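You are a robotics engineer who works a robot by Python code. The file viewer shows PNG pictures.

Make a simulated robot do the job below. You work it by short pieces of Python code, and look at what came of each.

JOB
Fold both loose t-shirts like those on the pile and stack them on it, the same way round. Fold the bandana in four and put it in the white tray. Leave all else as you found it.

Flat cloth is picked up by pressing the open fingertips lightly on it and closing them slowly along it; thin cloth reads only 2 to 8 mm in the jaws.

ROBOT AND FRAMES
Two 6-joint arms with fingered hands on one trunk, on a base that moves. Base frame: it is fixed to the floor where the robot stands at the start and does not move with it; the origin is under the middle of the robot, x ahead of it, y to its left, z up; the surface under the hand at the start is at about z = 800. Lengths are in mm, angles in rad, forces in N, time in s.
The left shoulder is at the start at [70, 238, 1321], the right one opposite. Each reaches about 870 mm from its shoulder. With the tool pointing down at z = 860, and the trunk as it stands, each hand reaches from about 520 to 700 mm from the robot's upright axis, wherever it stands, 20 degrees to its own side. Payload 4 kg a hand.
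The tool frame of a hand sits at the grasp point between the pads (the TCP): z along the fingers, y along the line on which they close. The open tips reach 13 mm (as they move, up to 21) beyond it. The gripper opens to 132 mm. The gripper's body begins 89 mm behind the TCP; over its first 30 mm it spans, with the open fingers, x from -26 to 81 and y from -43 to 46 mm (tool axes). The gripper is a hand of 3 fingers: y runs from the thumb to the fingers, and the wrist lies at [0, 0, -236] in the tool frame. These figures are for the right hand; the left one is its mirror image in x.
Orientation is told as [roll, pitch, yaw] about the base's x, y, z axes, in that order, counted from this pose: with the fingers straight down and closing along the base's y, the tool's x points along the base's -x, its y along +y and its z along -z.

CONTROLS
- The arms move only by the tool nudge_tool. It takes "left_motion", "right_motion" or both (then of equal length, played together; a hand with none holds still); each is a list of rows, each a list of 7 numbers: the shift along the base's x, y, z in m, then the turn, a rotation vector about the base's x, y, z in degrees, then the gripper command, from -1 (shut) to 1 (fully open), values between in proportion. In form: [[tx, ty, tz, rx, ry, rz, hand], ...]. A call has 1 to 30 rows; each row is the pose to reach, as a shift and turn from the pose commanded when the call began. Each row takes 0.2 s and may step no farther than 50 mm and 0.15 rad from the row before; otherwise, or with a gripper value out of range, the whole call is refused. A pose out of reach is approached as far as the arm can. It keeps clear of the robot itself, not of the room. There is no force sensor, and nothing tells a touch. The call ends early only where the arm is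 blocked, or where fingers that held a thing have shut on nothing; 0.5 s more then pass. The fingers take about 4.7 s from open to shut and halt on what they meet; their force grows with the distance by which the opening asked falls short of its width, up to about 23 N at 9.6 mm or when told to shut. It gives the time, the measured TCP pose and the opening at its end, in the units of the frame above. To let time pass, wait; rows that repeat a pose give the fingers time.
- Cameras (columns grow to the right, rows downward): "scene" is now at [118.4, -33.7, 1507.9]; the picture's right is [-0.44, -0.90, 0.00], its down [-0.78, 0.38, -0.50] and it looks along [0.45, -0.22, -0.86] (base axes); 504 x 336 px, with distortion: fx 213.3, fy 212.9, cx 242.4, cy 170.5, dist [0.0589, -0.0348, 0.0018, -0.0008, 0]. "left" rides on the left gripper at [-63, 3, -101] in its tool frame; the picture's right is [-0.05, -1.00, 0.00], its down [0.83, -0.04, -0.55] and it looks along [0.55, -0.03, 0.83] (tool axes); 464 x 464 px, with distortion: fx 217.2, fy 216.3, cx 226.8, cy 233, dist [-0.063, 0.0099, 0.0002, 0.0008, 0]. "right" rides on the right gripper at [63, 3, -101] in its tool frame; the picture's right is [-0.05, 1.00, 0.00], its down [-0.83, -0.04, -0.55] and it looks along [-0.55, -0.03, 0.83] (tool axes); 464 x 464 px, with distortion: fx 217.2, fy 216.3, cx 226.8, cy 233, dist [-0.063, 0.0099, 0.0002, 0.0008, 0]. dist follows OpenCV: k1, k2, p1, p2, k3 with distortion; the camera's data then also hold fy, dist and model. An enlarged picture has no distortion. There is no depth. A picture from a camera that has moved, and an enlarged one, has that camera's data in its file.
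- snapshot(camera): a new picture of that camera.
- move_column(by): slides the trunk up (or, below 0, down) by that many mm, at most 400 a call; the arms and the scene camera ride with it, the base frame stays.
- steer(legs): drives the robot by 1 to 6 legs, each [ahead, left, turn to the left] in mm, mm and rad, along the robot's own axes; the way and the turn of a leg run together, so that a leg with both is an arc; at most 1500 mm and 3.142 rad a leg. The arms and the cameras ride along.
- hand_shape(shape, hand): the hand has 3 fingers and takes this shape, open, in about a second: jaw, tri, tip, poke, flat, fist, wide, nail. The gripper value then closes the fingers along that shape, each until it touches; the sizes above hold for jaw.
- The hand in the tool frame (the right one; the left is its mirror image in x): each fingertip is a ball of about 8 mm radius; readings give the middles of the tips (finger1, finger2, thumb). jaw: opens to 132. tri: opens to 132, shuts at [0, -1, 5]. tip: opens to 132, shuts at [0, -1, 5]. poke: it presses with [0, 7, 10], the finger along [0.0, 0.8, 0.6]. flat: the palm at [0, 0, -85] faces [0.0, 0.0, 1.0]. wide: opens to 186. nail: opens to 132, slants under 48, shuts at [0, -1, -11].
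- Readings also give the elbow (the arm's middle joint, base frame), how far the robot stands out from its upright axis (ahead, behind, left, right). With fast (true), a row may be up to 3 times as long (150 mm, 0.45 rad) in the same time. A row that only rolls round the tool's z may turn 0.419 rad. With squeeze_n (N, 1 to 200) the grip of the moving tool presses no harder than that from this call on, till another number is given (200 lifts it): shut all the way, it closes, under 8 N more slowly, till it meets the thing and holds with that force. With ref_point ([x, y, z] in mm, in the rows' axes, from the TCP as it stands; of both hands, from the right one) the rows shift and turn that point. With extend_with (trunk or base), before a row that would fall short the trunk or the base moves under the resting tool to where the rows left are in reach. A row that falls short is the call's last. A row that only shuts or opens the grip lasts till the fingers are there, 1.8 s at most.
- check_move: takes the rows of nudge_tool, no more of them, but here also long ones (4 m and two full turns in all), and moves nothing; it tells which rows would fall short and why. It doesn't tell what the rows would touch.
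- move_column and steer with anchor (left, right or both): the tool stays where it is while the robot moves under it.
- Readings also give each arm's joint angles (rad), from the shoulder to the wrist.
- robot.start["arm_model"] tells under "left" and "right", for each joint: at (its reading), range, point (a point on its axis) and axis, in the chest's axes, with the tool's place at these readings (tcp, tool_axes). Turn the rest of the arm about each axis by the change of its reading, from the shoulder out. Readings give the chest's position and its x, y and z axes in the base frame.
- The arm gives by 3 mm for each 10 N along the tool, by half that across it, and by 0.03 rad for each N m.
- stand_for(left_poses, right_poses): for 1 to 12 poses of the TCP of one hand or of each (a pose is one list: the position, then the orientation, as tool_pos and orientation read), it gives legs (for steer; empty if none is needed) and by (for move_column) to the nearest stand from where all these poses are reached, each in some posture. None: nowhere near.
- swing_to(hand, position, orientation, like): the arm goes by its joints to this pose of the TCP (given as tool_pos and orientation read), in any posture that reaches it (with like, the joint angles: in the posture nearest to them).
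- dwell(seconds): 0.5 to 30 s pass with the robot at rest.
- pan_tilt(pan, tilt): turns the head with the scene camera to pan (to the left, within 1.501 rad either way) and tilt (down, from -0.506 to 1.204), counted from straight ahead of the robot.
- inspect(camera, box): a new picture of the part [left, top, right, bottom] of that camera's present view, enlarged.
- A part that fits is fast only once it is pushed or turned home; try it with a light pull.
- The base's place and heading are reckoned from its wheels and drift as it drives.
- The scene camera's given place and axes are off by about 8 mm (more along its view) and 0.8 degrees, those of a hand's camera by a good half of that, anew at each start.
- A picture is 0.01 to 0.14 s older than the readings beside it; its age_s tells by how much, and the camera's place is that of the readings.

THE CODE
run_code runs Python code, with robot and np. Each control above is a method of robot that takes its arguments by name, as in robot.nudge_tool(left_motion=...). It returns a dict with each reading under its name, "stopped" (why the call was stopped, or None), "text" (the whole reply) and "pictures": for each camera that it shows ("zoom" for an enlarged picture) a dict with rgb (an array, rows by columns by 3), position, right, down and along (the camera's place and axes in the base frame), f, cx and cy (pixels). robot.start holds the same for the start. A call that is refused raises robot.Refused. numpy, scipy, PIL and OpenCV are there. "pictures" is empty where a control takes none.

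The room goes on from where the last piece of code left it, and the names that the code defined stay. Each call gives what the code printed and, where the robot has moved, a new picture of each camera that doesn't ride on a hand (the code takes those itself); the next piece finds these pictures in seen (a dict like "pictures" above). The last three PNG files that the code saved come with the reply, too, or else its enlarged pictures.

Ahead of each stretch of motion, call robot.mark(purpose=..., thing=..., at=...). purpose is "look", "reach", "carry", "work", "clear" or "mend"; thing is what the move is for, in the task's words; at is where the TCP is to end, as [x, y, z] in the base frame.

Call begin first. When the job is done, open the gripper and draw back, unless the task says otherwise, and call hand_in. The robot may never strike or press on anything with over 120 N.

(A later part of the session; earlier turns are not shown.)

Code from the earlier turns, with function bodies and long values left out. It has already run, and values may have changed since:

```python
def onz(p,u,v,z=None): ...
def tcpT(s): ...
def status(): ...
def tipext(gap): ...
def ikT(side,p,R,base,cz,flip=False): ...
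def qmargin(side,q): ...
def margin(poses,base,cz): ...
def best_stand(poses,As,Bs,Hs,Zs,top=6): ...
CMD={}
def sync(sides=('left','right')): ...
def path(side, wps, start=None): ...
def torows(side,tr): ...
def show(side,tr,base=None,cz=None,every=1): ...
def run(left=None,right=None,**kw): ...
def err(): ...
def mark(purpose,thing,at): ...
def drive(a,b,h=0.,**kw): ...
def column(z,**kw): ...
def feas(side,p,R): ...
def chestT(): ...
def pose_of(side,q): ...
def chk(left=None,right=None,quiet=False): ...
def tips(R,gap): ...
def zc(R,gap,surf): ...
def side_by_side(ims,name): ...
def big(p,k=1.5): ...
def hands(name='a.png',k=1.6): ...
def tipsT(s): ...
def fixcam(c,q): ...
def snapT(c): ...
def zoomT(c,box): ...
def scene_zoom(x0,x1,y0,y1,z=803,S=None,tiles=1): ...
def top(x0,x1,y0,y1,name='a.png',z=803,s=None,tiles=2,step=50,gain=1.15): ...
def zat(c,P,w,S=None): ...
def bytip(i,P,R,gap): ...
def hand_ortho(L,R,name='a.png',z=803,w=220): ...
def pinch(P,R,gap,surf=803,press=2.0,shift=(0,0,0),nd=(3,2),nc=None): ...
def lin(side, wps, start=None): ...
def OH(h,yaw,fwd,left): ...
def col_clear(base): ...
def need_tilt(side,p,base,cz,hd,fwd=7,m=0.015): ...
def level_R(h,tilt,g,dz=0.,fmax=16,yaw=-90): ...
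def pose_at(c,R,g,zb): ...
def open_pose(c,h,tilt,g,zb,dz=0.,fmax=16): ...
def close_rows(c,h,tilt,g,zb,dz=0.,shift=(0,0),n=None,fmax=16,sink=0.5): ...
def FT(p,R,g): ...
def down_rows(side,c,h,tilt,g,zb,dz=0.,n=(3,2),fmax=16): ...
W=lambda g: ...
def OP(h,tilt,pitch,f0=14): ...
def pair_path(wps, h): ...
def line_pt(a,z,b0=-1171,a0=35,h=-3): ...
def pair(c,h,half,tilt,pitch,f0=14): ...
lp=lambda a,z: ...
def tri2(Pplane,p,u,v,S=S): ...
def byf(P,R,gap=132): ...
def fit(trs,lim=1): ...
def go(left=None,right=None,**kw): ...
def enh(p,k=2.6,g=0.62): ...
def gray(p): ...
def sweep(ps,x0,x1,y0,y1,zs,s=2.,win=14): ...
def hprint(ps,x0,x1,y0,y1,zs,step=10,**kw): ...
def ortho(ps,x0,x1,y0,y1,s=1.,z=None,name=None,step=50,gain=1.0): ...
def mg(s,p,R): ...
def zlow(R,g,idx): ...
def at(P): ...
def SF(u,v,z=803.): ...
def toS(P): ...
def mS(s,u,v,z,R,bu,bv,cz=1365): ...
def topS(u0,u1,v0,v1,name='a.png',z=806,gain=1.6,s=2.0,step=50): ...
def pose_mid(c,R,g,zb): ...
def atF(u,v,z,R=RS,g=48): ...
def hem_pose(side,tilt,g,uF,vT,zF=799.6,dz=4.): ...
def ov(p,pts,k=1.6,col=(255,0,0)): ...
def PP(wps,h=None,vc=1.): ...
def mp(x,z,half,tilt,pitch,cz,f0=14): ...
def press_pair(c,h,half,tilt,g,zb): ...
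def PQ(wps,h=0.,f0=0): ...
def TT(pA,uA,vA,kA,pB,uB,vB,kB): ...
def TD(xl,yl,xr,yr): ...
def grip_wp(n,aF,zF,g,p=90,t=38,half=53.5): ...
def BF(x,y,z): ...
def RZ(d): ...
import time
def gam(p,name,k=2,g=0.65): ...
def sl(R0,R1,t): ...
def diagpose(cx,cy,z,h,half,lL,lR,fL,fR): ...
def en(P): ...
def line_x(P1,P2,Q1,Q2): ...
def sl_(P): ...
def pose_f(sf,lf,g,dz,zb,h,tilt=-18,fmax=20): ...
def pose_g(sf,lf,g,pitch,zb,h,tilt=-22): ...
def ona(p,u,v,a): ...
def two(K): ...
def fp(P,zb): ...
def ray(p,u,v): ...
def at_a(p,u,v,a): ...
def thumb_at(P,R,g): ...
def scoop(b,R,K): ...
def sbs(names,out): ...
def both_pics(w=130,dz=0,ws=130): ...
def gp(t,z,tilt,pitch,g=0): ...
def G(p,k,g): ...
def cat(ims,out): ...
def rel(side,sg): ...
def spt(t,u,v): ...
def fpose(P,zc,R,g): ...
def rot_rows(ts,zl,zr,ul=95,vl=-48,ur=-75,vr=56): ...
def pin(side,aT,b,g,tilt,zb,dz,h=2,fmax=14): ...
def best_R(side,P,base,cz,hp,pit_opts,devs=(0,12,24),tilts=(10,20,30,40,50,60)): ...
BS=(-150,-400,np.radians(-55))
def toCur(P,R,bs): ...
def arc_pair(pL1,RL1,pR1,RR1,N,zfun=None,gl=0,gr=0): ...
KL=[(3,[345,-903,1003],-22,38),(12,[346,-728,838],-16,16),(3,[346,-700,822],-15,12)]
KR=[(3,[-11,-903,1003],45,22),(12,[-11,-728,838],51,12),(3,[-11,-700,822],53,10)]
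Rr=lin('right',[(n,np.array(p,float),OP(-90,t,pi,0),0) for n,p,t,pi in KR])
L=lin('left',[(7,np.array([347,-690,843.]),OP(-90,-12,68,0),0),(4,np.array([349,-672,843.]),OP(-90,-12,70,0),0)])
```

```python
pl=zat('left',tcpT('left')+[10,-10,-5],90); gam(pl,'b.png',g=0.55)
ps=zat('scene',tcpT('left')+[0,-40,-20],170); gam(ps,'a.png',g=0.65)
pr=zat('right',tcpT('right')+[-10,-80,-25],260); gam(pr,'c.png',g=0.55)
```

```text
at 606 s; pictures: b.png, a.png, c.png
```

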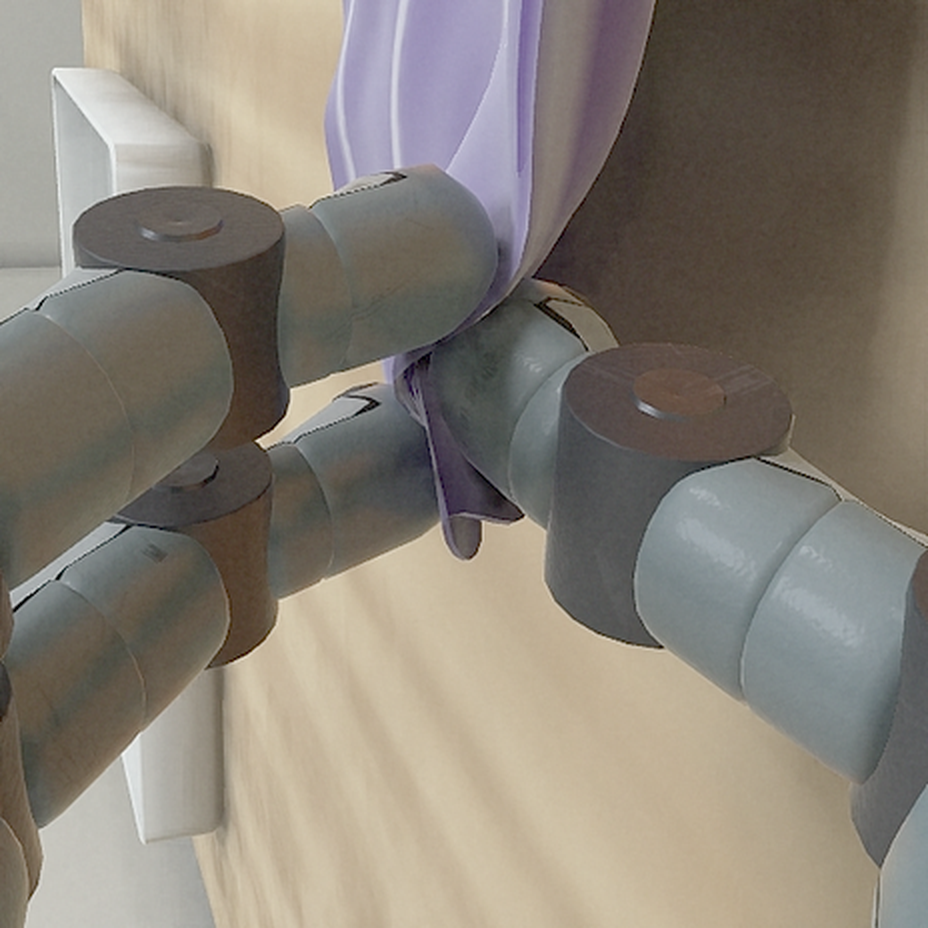

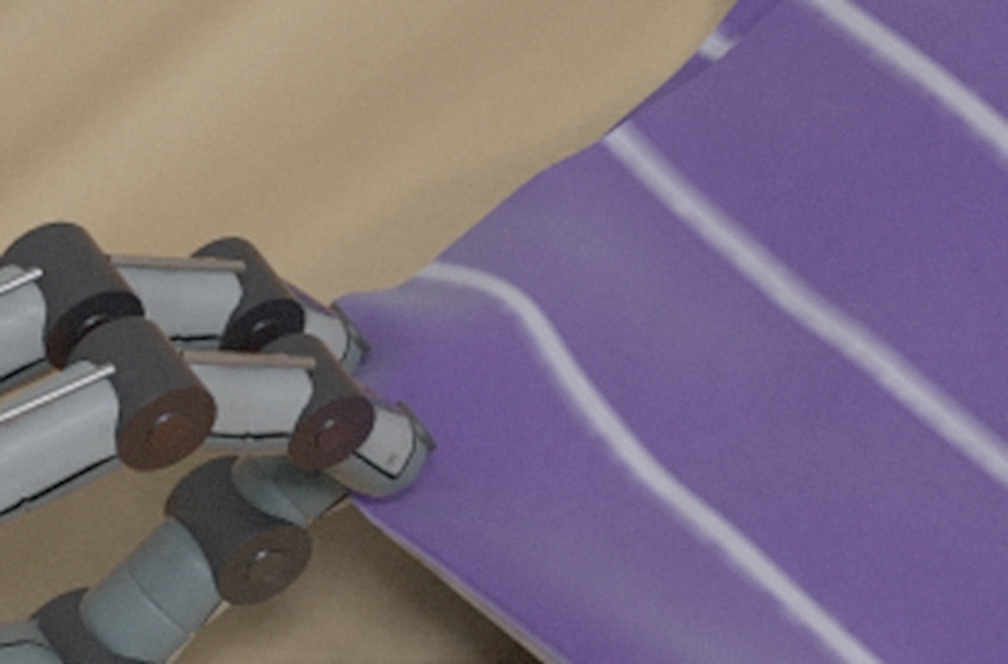

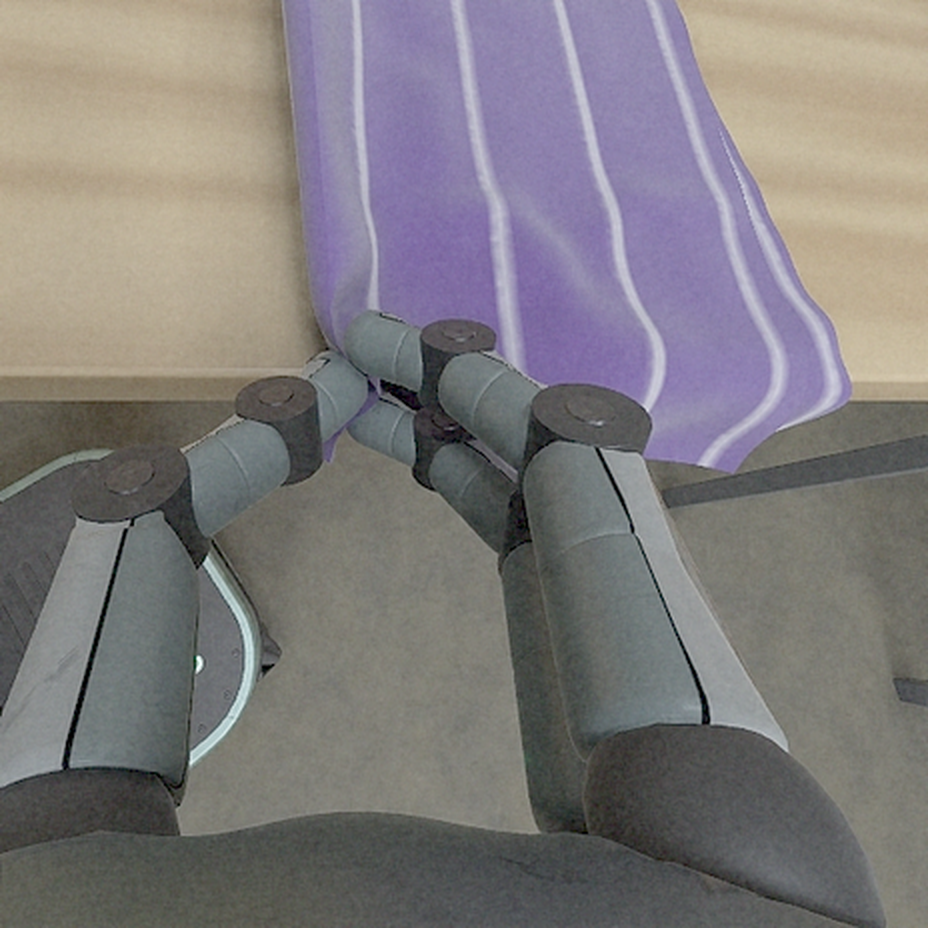

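```python
RLu=level_R(-90,-14,30,0.0)
L=lin('left',[(3,np.array([333,-672,843.]),OP(-90,-12,66,0),0),(7,np.array([333,-674,820.]),OP(-90,-14,10,0),0)])
Rr=lin('right',[(3,np.array([-27,-700,822.]),OP(-90,55,10,0),0),(7,np.array([-27,-700,818.]),OP(-90,55,10,0),0)])
show('left',L,every=0); show('right',Rr,every=0)
mark('work','bandana: even the layers',L[-1][0])
go(left=L,right=Rr)
th=CMD['left'][0]+tips(CMD['left'][1],0)[2]
R1=OP(-90,-14,6,0)
L=lin('left',[(7,thumb_at([th[0],th[1]+8,822],R1,34),R1,34)])
go(left=L); status(); print(np.round(tipsT('left'),1))
top(-120,450,-1000,-550,'a.png',z=804,gain=1.3)
pl=zat('left',tcpT('left')+[0,-10,-15],170); gam(pl,'b.png',g=0.7)
```

```text
left min margin 0.314 at 9 of 10
right min margin 0.074 at 0 of 10
t 611.2 stopped None base [-143.608 -392.67    -0.965] chest z 1370.1
  left [ 333.5 -681.5  828.6] [  6.4 -13.9 178.4] gap 33.1 q [0.35, 0.11, 0.0, 1.24, 0.36, -1.65, -0.65]
  right [ -25.9 -698.4  818.5] [  17.4   53.7 -165.8] gap 0.0 q [-0.63, -0.05, 0.0, 1.83, 1.04, -0.78, -0.15]
[[ 320.4 -706.6  828.9]
 [ 344.2 -707.   823.5]
 [ 332.9 -656.7  822. ]]
at 611 s; pictures: scene, a.png, b.png
```

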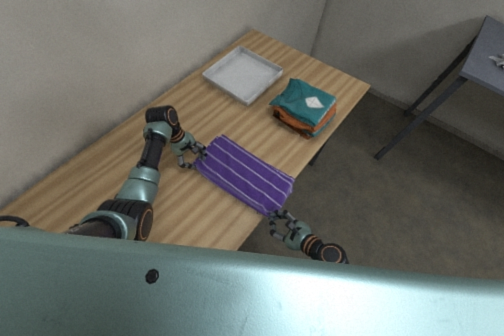

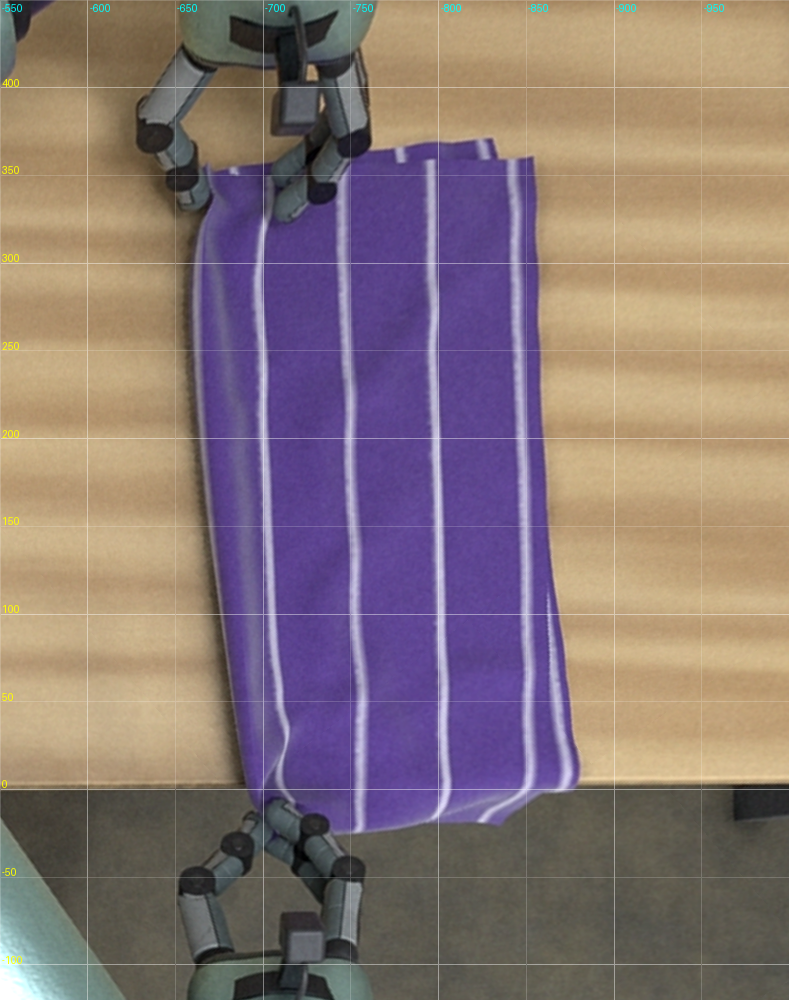

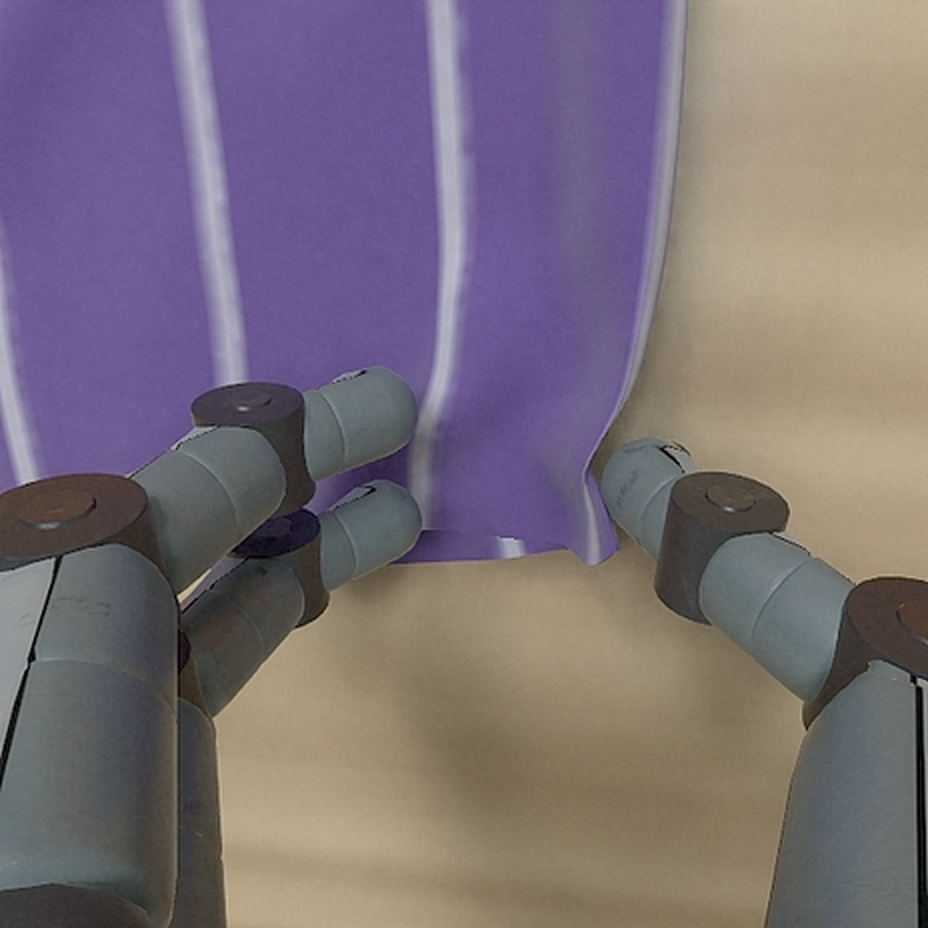

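```python
R1=OP(-90,-14,0,0)
L=lin('left',[(3,fpose([328,-712],809.8,R1,34),R1,34),(1,fpose([328,-712],809.6,R1,34),R1,34)])
go(left=L); err()
L=lin('left',[(6,fpose([333,-688],809.6,R1,34),R1,34)])
go(left=L); err()
top(-120,450,-1000,-550,'a.png',z=804,gain=1.3)
pl=zat('left',tcpT('left')+[0,-30,-15],220); gam(pl,'b.png',g=0.7)
```

```text
left meas-cmd [0.5 1.8 0.6] tips [[-12.1, 25.0, 5.5], [12.3, 24.8, 5.0], [0.3, -25.3, 3.9]] gap 33.1
  right meas-cmd [1.  1.4 0.5] tips [[11.9, 6.3, 4.3], [-11.8, 4.7, 4.2], [0.0, -4.4, 2.4]] gap 0.0
  left meas-cmd [0.4 1.4 0.2] tips [[-12.1, 25.0, 5.5], [12.1, 25.9, 5.3], [0.3, -25.3, 3.9]] gap 33.5
  right meas-cmd [0.9 1.5 0.5] tips [[11.9, 6.3, 4.3], [-11.8, 4.7, 4.2], [0.0, -4.4, 2.4]] gap 0.0
at 614 s; pictures: scene, a.png, b.png
```

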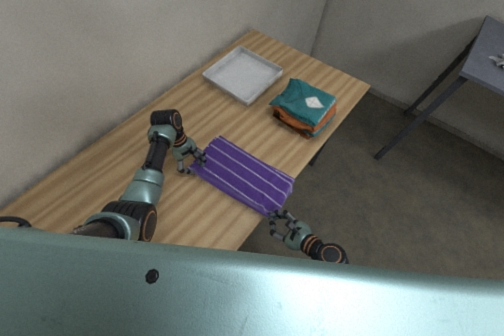

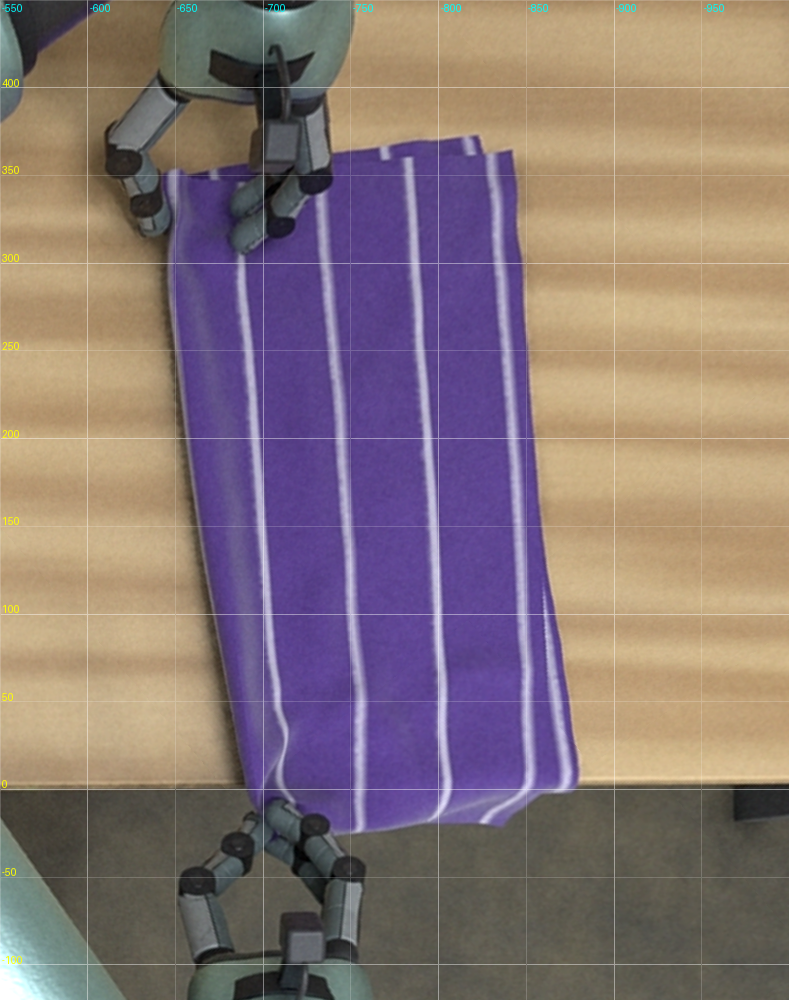

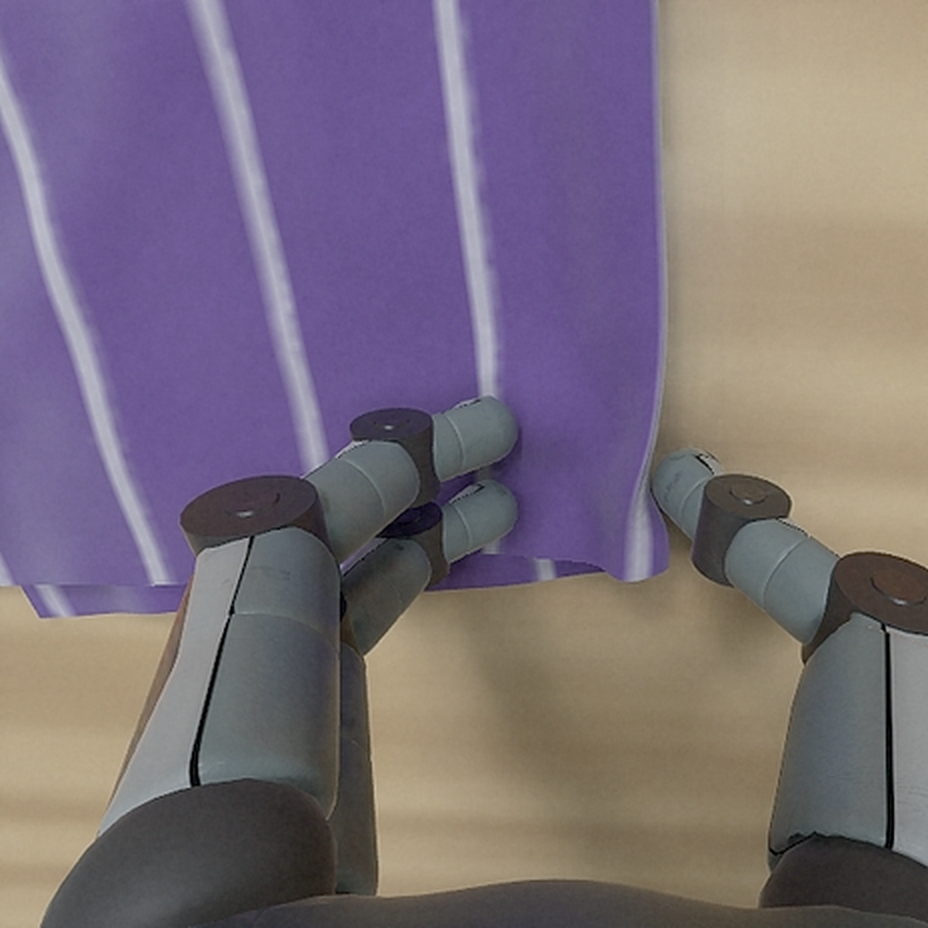

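```python
for cz in [1370,1330]:
  for ab in [-400,-380]:
    print(cz,ab,{nm:round(float(np.min(mp(a-ab,z,half,tilt,pitch,cz,0))),2) for nm,(a,z,half,tilt,pitch) in {'pre':(-70,780,80,50,90),'scoop':(-30,790,80,50,90),'scoop45':(-30,790,80,45,90),'lift':(-10,900,80,50,70),'apex':(-20,1010,80,52,45),'mid':(90,920,80,45,25),'end':(190,825,80,36,8),'end2':(215,830,80,36,16)}.items()})
```

```text
1370 -400 {'pre': 0.21, 'scoop': 0.21, 'scoop45': 0.19, 'lift': 0.25, 'apex': 0.17, 'mid': 0.2, 'end': 0.14, 'end2': 0.14}
1370 -380 {'pre': 0.21, 'scoop': 0.21, 'scoop45': 0.19, 'lift': 0.25, 'apex': 0.14, 'mid': 0.2, 'end': 0.13, 'end2': 0.13}
1330 -400 {'pre': 0.22, 'scoop': 0.22, 'scoop45': 0.19, 'lift': 0.26, 'apex': 0.1, 'mid': 0.2, 'end': 0.13, 'end2': 0.13}
1330 -380 {'pre': 0.22, 'scoop': 0.22, 'scoop45': 0.19, 'lift': 0.27, 'apex': 0.08, 'mid': 0.21, 'end': 0.13, 'end2': 0.13}
at 614 s; pictures: none, as the robot has not moved
```

```python
pl0,Rl0=CMD['left'][0].copy(),CMD['left'][1].copy(); pr0,Rr0=CMD['right'][0].copy(),CMD['right'][1].copy()
mark('clear','bandana strip',pl0+[-20,0,80])
L=path('left',[(4,pl0+[0,2,36],Rl0,40),(4,pl0+[-25,5,90],OP(-80,-24,20,0),50)])
Rr=path('right',[(4,pr0+[0,0,2],Rr0,22),(4,pr0+[-42,-6,66],OP(-84,56,22,0),42)])
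show('left',L,every=0); show('right',Rr,every=0)
go(left=L,right=Rr)
top(-120,450,-1000,-550,'b.png',z=804,gain=1.3)
mark('reach','bandana near end',[-66,-700,780])
drive(-392,-778,0.0); status()
top(-120,450,-1000,-550,'a.png',z=804,gain=1.3)
```

```text
left min margin 0.195 at 3 of 8
right min margin 0.120 at 3 of 8
t 619.7 stopped None base [-3.99678e+02 -7.76959e+02 -1.30000e-02] chest z 1370.1
  left [  75.1 -572.2  907.1] [  21.6  -22.6 -124.3] gap 49.0 q [0.1, 0.3, 0.0, 1.71, 0.83, -1.64, -0.39]
  right [ -98.9 -899.2  884.4] [ 36.   50.2 -90.5] gap 41.0 q [-0.78, 0.14, 0.0, 2.07, 1.18, -0.72, -0.27]
at 620 s; pictures: scene, b.png, a.png
```

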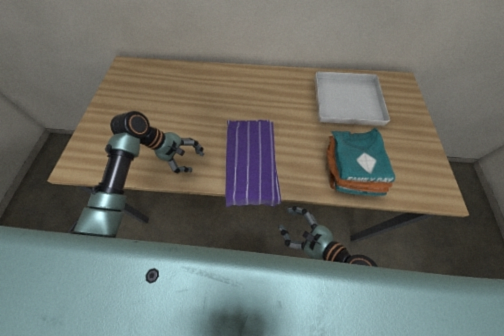

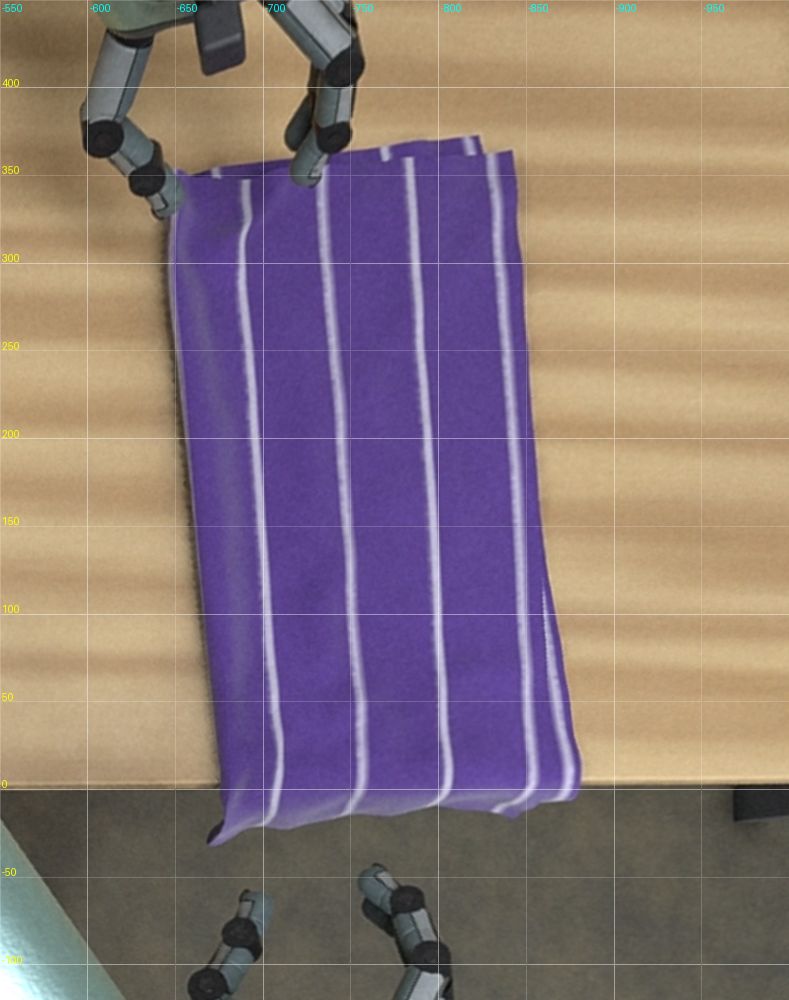

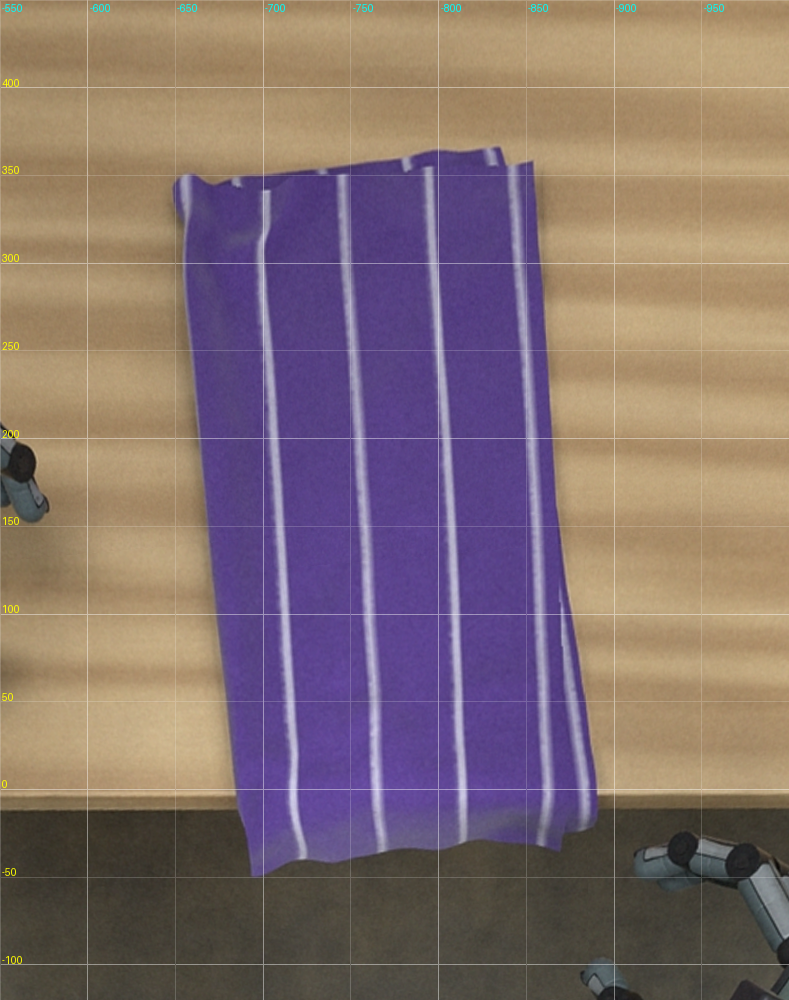

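```python
RLp=OP(3,-47,90,0); RRp=OP(3,47,90,0)
PL=np.array([-80,-708,782.]); PR=np.array([-74,-852,780.])
L=path('left',[(9,np.array([-70,-680,868.]),OP(3,-46,78,0),56),(4,PL,RLp,56)])
Rr=path('right',[(9,np.array([-84,-866,830.]),OP(3,48,78,0),56),(4,PR,RRp,56)])
show('left',L,every=0); show('right',Rr,every=0)
go(left=L,right=Rr); status(); err()
pl=zat('left',[-30,-712,785],150); pr=zat('right',[-20,-855,782],150)
ps1=zat('scene',[-35,-712,790],130); ps2=zat('scene',[-25,-860,790],130)
cat([G(pl,1.6,0.65),G(pr,1.6,0.55)],'h.png'); cat([G(ps1,1.5,0.7),G(ps2,1.5,0.7)],'c.png')
```

```text
left min margin 0.164 at 12 of 13
right min margin 0.198 at 12 of 13
t 623.5 stopped None base [-3.99682e+02 -7.77372e+02 -1.30000e-02] chest z 1370.1
  left [ -80.  -708.7  782.1] [  89.9   -0.3 -133.8] gap 54.7 q [-0.35, -0.0, 0.0, 0.96, 2.29, -1.14, -2.7]
  right [ -73.2 -852.9  779.9] [ 90.2   0.2 -39.7] gap 55.8 q [-0.26, 0.03, 0.0, 0.88, 2.17, -1.21, -2.62]
  left meas-cmd [ 0.  -0.7  0.1] tips [[-12.1, 35.1, 4.8], [12.5, 35.5, 4.9], [0.2, -37.1, 4.2]] gap 54.7
  right meas-cmd [ 0.8 -0.9 -0.1] tips [[12.3, 36.5, 4.7], [-11.9, 36.3, 4.4], [-0.4, -36.4, 3.7]] gap 55.8
at 624 s; pictures: scene, h.png, c.png
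```

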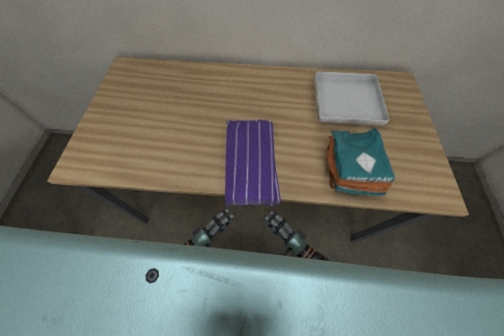

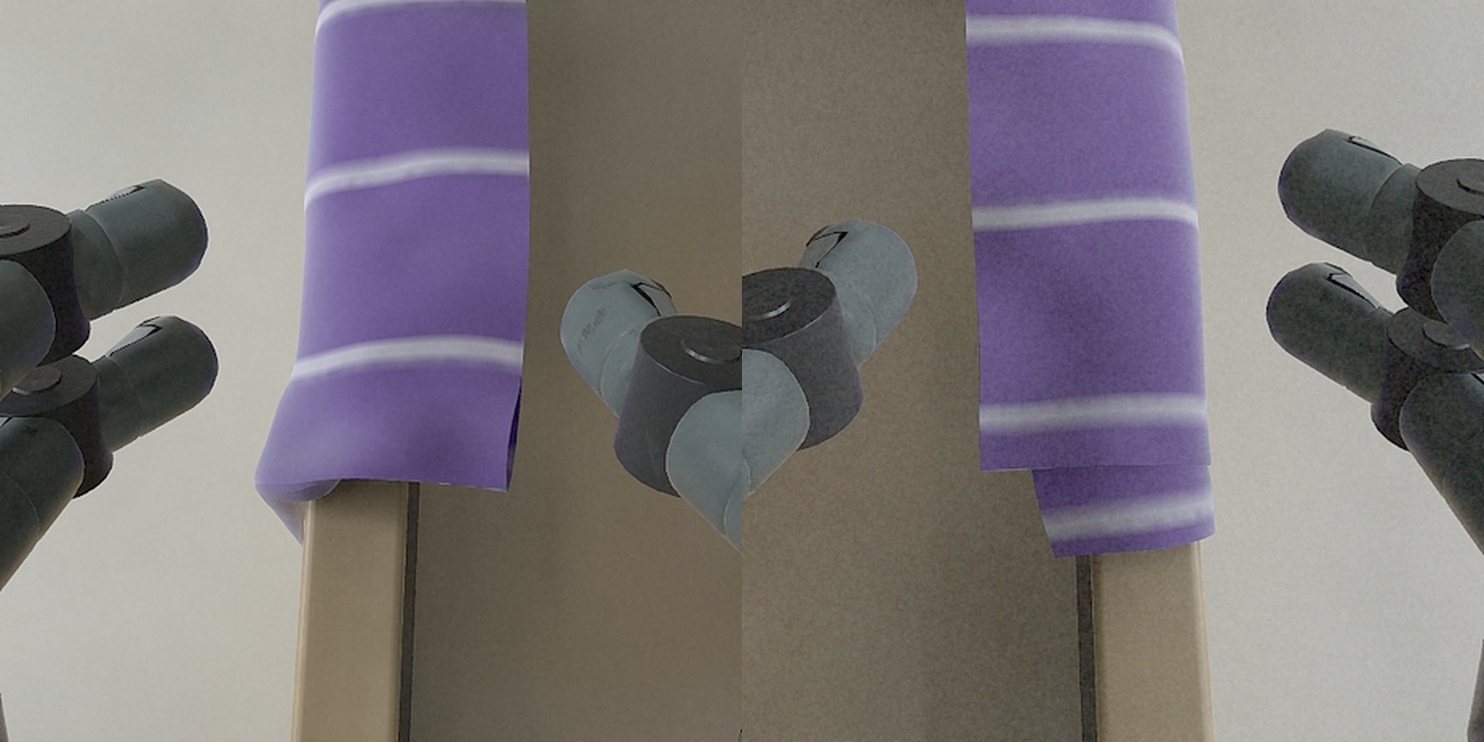

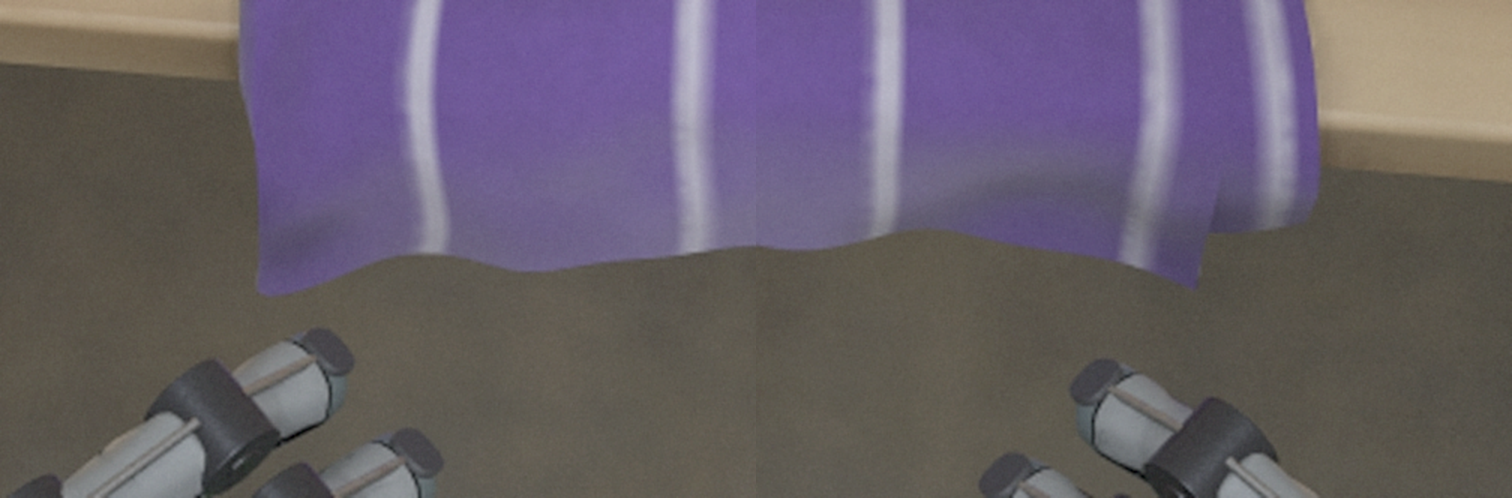

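```python
print('crease corner',TT(pl,506,491,1.6,ps1,263,295,1.5))
print('s6 end',TT(pl,521,353,1.6,ps1,434,254,1.5))
print('top corner',TT(pr,981-742,471,1.6,ps2,1196-756,289,1.5))
print('s9 end',TT(pr,980-742,418,1.6,ps2,1135-756,265,1.5))
print('s8 end',TT(pr,973-742,218,1.6,ps2,883-756,233,1.5))
for a in [-12,-5,2]: print(a,np.round(at_a(pr,(1055-742)/1.6,557/1.6,a),1),np.round(at_a(pr,(1031-742)/1.6,471/1.6,a),1))
print('face',onz(ps1,100/1.5,22/1.5,799),onz(ps1,100/1.5,70/1.5,775),onz(ps2,(1420-756)/1.5,125/1.5,799),onz(ps2,(1420-756)/1.5,176/1.5,775))
for s,p_,pts in [('left',ps1,[(310,385)]),('right',ps2,[(1112-756,415)])]:
    T_=tipsT(s); print(s,np.round(T_,1).tolist(),[np.round(onz(p_,u/1.5,v/1.5,T_[0][2]),1) for u,v in pts])
```

```text
crease corner (array([ -35.4, -688.9,  757.4]), array([2.7, 3.3]))
s6 end (array([ -23.4, -719.2,  752.7]), array([1.6, 2.4]))
top corner (array([ -19.3, -875.4,  754.4]), array([0.8, 1.1]))
s9 end (array([ -15.4, -864.1,  753.6]), array([0.7, 1. ]))
s8 end (array([ -12.6, -817.1,  751.6]), array([0.2, 0.4]))
-12 [ -12.  -892.5  768.4] [ -12.  -875.   763.9]
-5 [  -5.  -892.7  768. ] [  -5.  -874.5  763.2]
2 [   2.  -892.9  767.5] [   2.  -873.9  762.5]
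face [-7.29404533e-01 -6.59031545e+02  7.99000000e+02] [  -1.15374644 -656.65956338  775.        ] [ 1.33123416e-01 -9.09437930e+02  7.99000000e+02] [-8.78413104e-01 -9.13702848e+02  7.75000000e+02]
left [[-84.7, -720.7, 817.3], [-67.6, -703.0, 817.5], [-77.0, -711.6, 745.0]] [array([ -68.6, -705.9,  817.3])]
right [[-79.7, -841.6, 816.5], [-61.2, -857.3, 816.2], [-70.6, -850.1, 743.5]] [array([ -62.8, -854. ,  816.5])]
at 624 s; pictures: none, as the robot has not moved
```

```python
KL=[(2,-45,739,64),(2,-3,739,64),(2,-3,761,52),(2,-22,765,42),(3,-35,784,28)]
KR=[(2,-40,738,64),(2,12,738,64),(2,12,761,52),(2,-15,763,42),(3,-24,788,26)]
L=lin('left',scoop(-708,RLp,KL)); Rr=lin('right',scoop(-858,RRp,KR))
show('left',L,every=0); show('right',Rr,every=0)
print([ (np.round(r[0]+tips(r[1],r[2]))[:,[0,2]]).astype(int).tolist() for r in Rr])
mark('reach','bandana near end',L[-1][0])
go(left=L,right=Rr); err()
pl,pr,ps1,ps2=both_pics(w=130,dz=-15,ws=130)
```

```text
left min margin 0.168 at 0 of 11
right min margin 0.171 at 3 of 11
[[[-64, 818], [-46, 818], [-56, 740]], [[-49, 819], [-30, 819], [-40, 738]], [[-23, 819], [-4, 819], [-14, 738]], [[3, 819], [22, 819], [12, 738]], [[3, 824], [22, 824], [12, 750]], [[3, 830], [22, 830], [12, 761]], [[-10, 826], [8, 826], [-2, 762]], [[-24, 822], [-5, 822], [-15, 763]], [[-27, 825], [-8, 825], [-18, 771]], [[-30, 828], [-11, 828], [-21, 780]], [[-33, 831], [-14, 831], [-24, 788]]]
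  left meas-cmd [ 0.2 -0.9  0.2] tips [[-11.8, 21.2, 4.5], [11.5, 21.4, 5.0], [-0.2, -20.5, 3.0]] gap 28.1
  right meas-cmd [ 1.  -1.   0.3] tips [[11.8, 19.0, 4.2], [-12.4, 19.0, 4.3], [-0.1, -17.2, 1.7]] gap 25.9
at 626 s; pictures: scene, h.png, c.png
```

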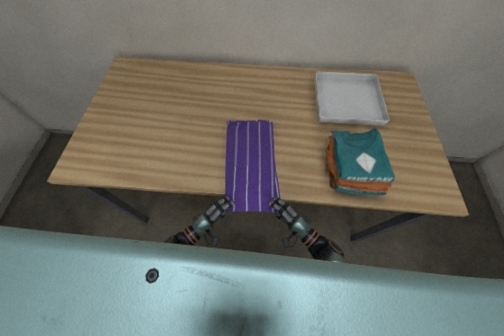

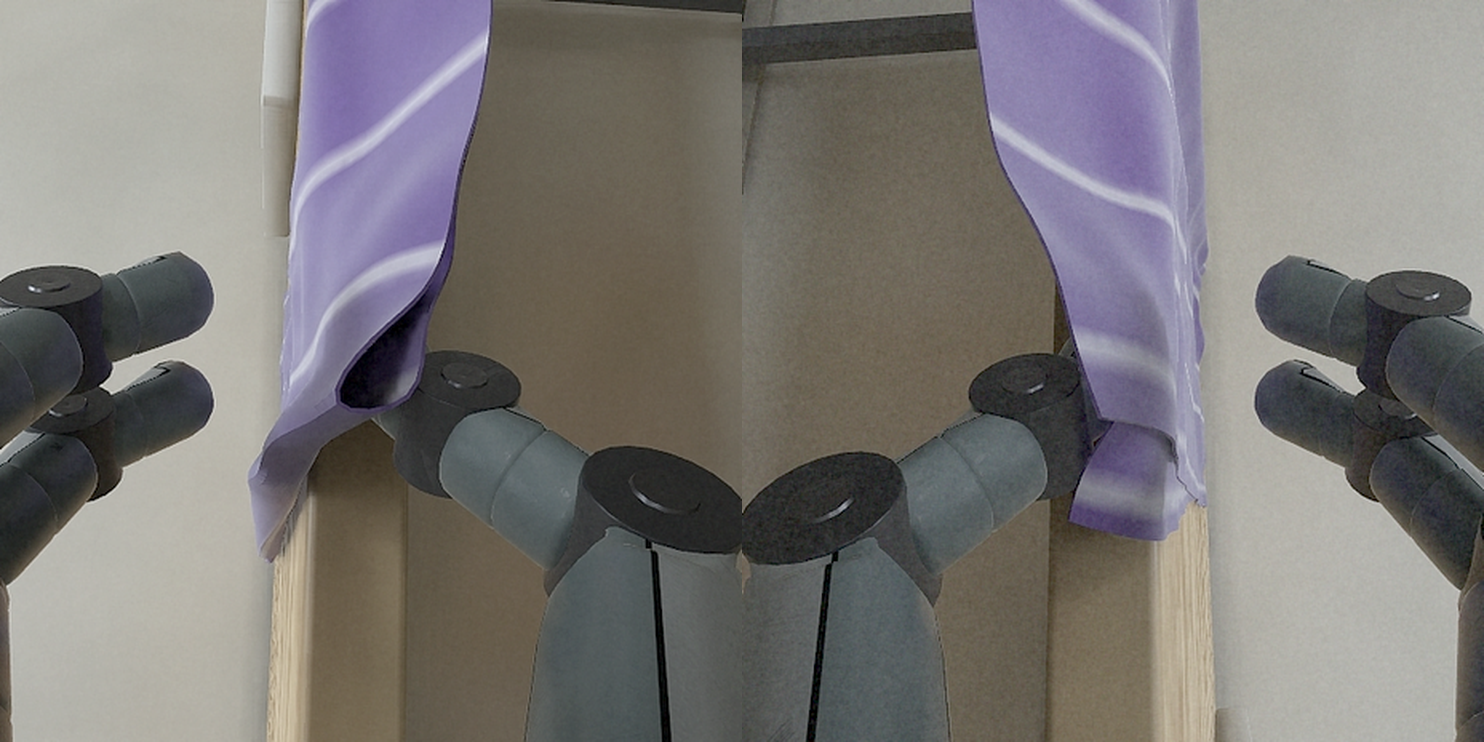

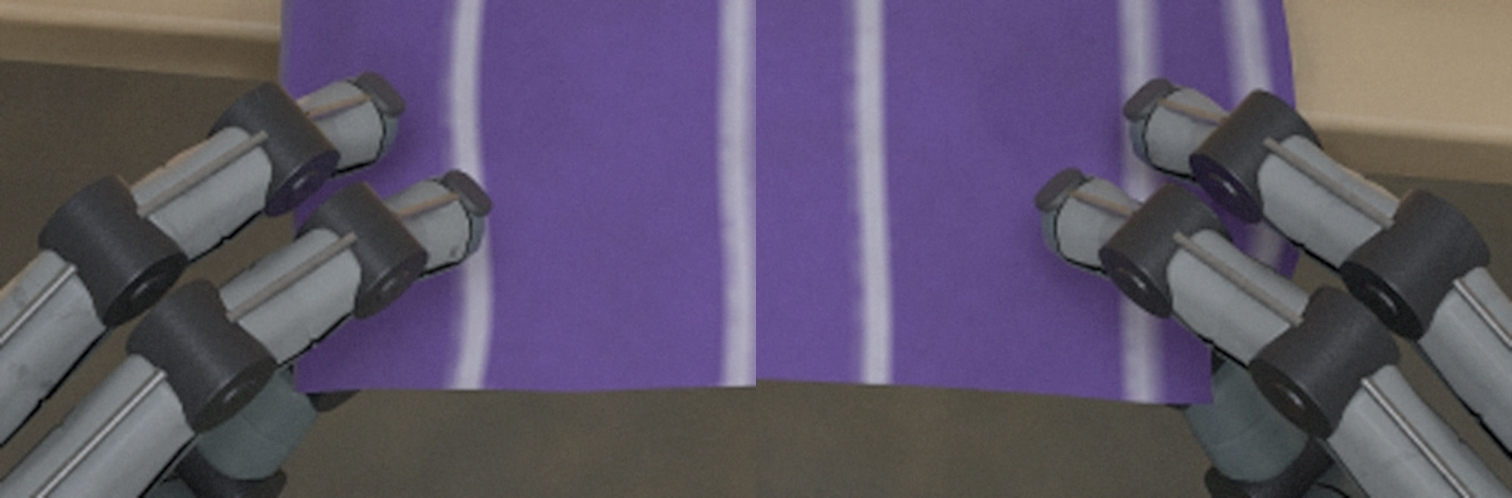

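```python
KL=[(6,-44,792,0),(2,-44,792,0)]; KR=[(6,-29,793,0),(2,-29,793,0)]
L=lin('left',scoop(-707,RLp,KL)); Rr=lin('right',scoop(-859,RRp,KR))
go(left=L,right=Rr); status(); err()
pl,pr,ps1,ps2=both_pics(w=130,dz=-5,ws=130)
top(-120,450,-1000,-550,'a.png',z=804,gain=1.3)
```

```text
t 628.6 stopped None base [-3.99682e+02 -7.77372e+02 -1.30000e-02] chest z 1370.1
  left [ -46.3 -705.2  800.9] [  90.    -0.3 -133.8] gap 0.0 q [-0.34, 0.0, 0.0, 1.06, 2.25, -1.07, -2.6]
  right [ -30.7 -863.1  801.8] [ 90.2   0.2 -39.7] gap 0.0 q [-0.23, 0.05, 0.0, 0.99, 2.14, -1.15, -2.49]
  left meas-cmd [ 0.6 -1.  -0.1] tips [[-12.5, 5.2, 5.7], [11.3, 4.8, 5.8], [-0.5, -7.5, 5.3]] gap 0.0
  right meas-cmd [ 0.9 -1.  -0.2] tips [[12.2, 6.1, 6.1], [-11.7, 5.6, 7.1], [-0.3, -6.5, 4.5]] gap 0.0
at 629 s; pictures: scene, h.png, c.png, a.png
```

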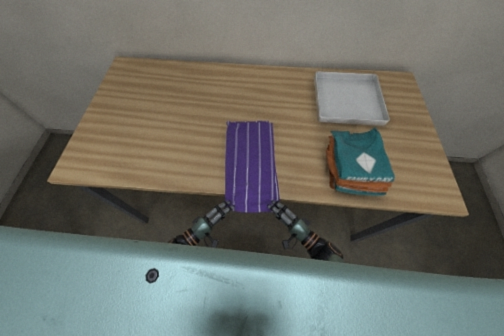

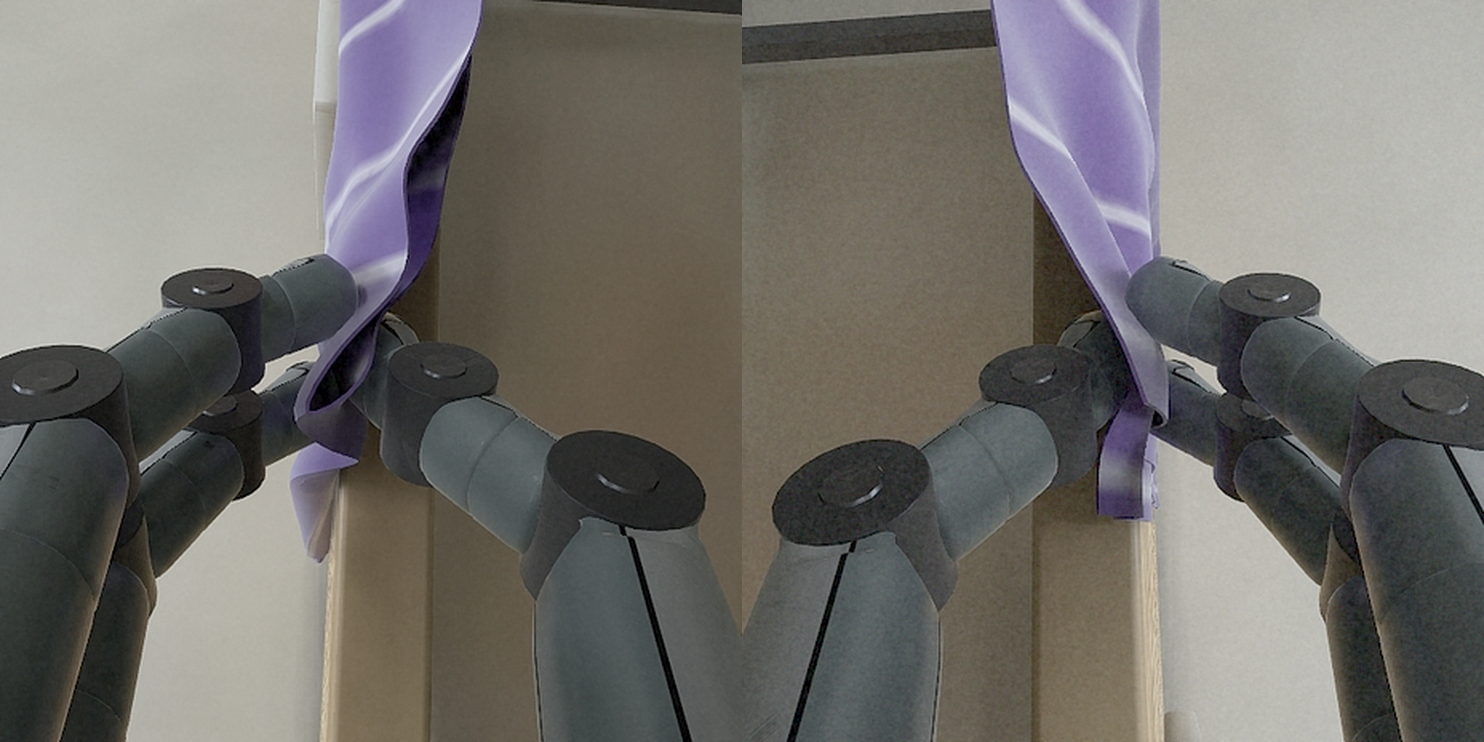

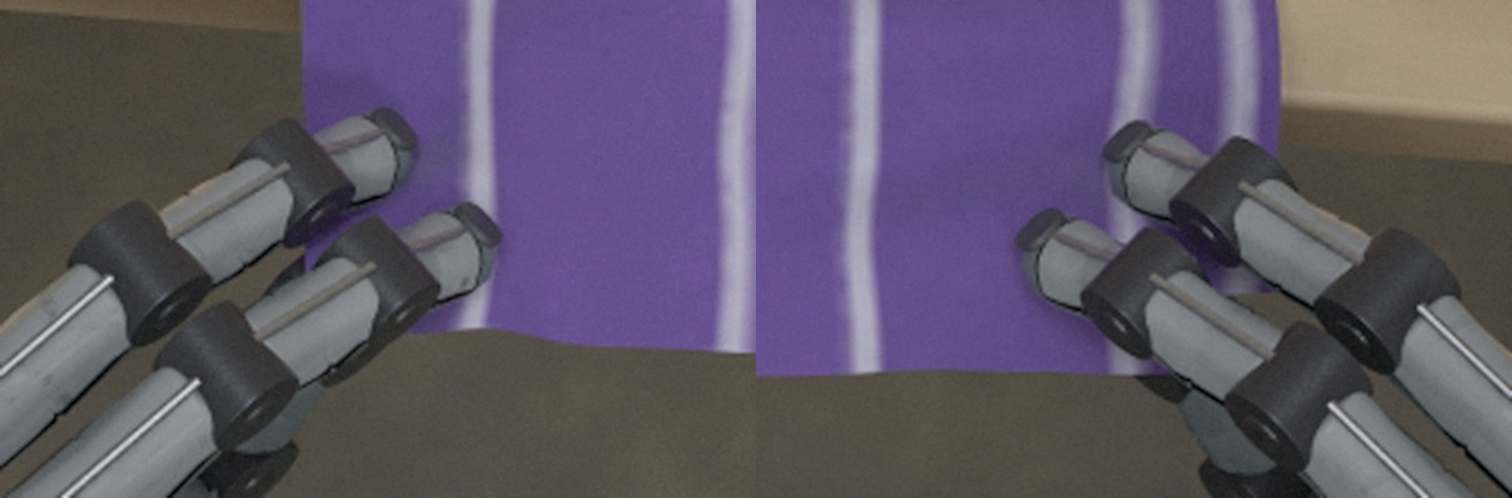

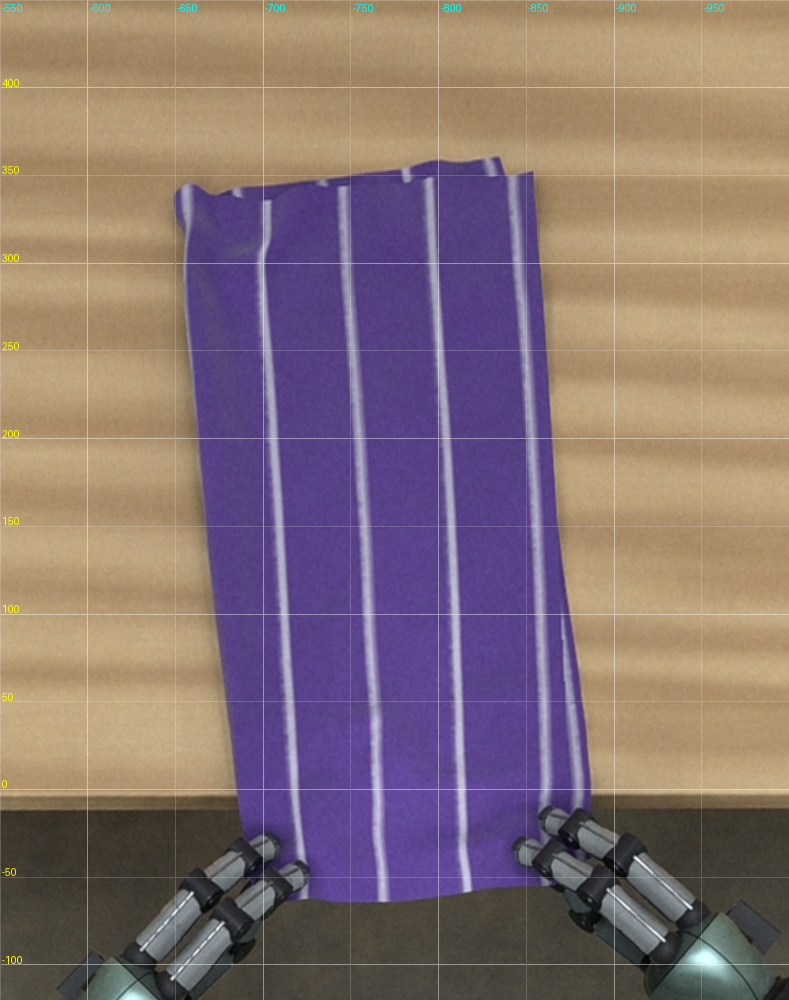

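```python
import inspect as _insp
status()
r=top(-150,500,-1000,-500,'a.png',z=800,gain=1.3)
hands('h.png')
```

```text
t 628.6 stopped None base [-3.99682e+02 -7.77372e+02 -1.30000e-02] chest z 1370.1
  left [ -46.3 -705.2  800.9] [  90.    -0.3 -133.8] gap 0.0 q [-0.34, 0.0, 0.0, 1.06, 2.25, -1.07, -2.6]
  right [ -30.7 -863.1  801.8] [ 90.2   0.2 -39.7] gap 0.0 q [-0.23, 0.05, 0.0, 0.99, 2.14, -1.15, -2.49]
at 629 s; pictures: a.png, h.png
```

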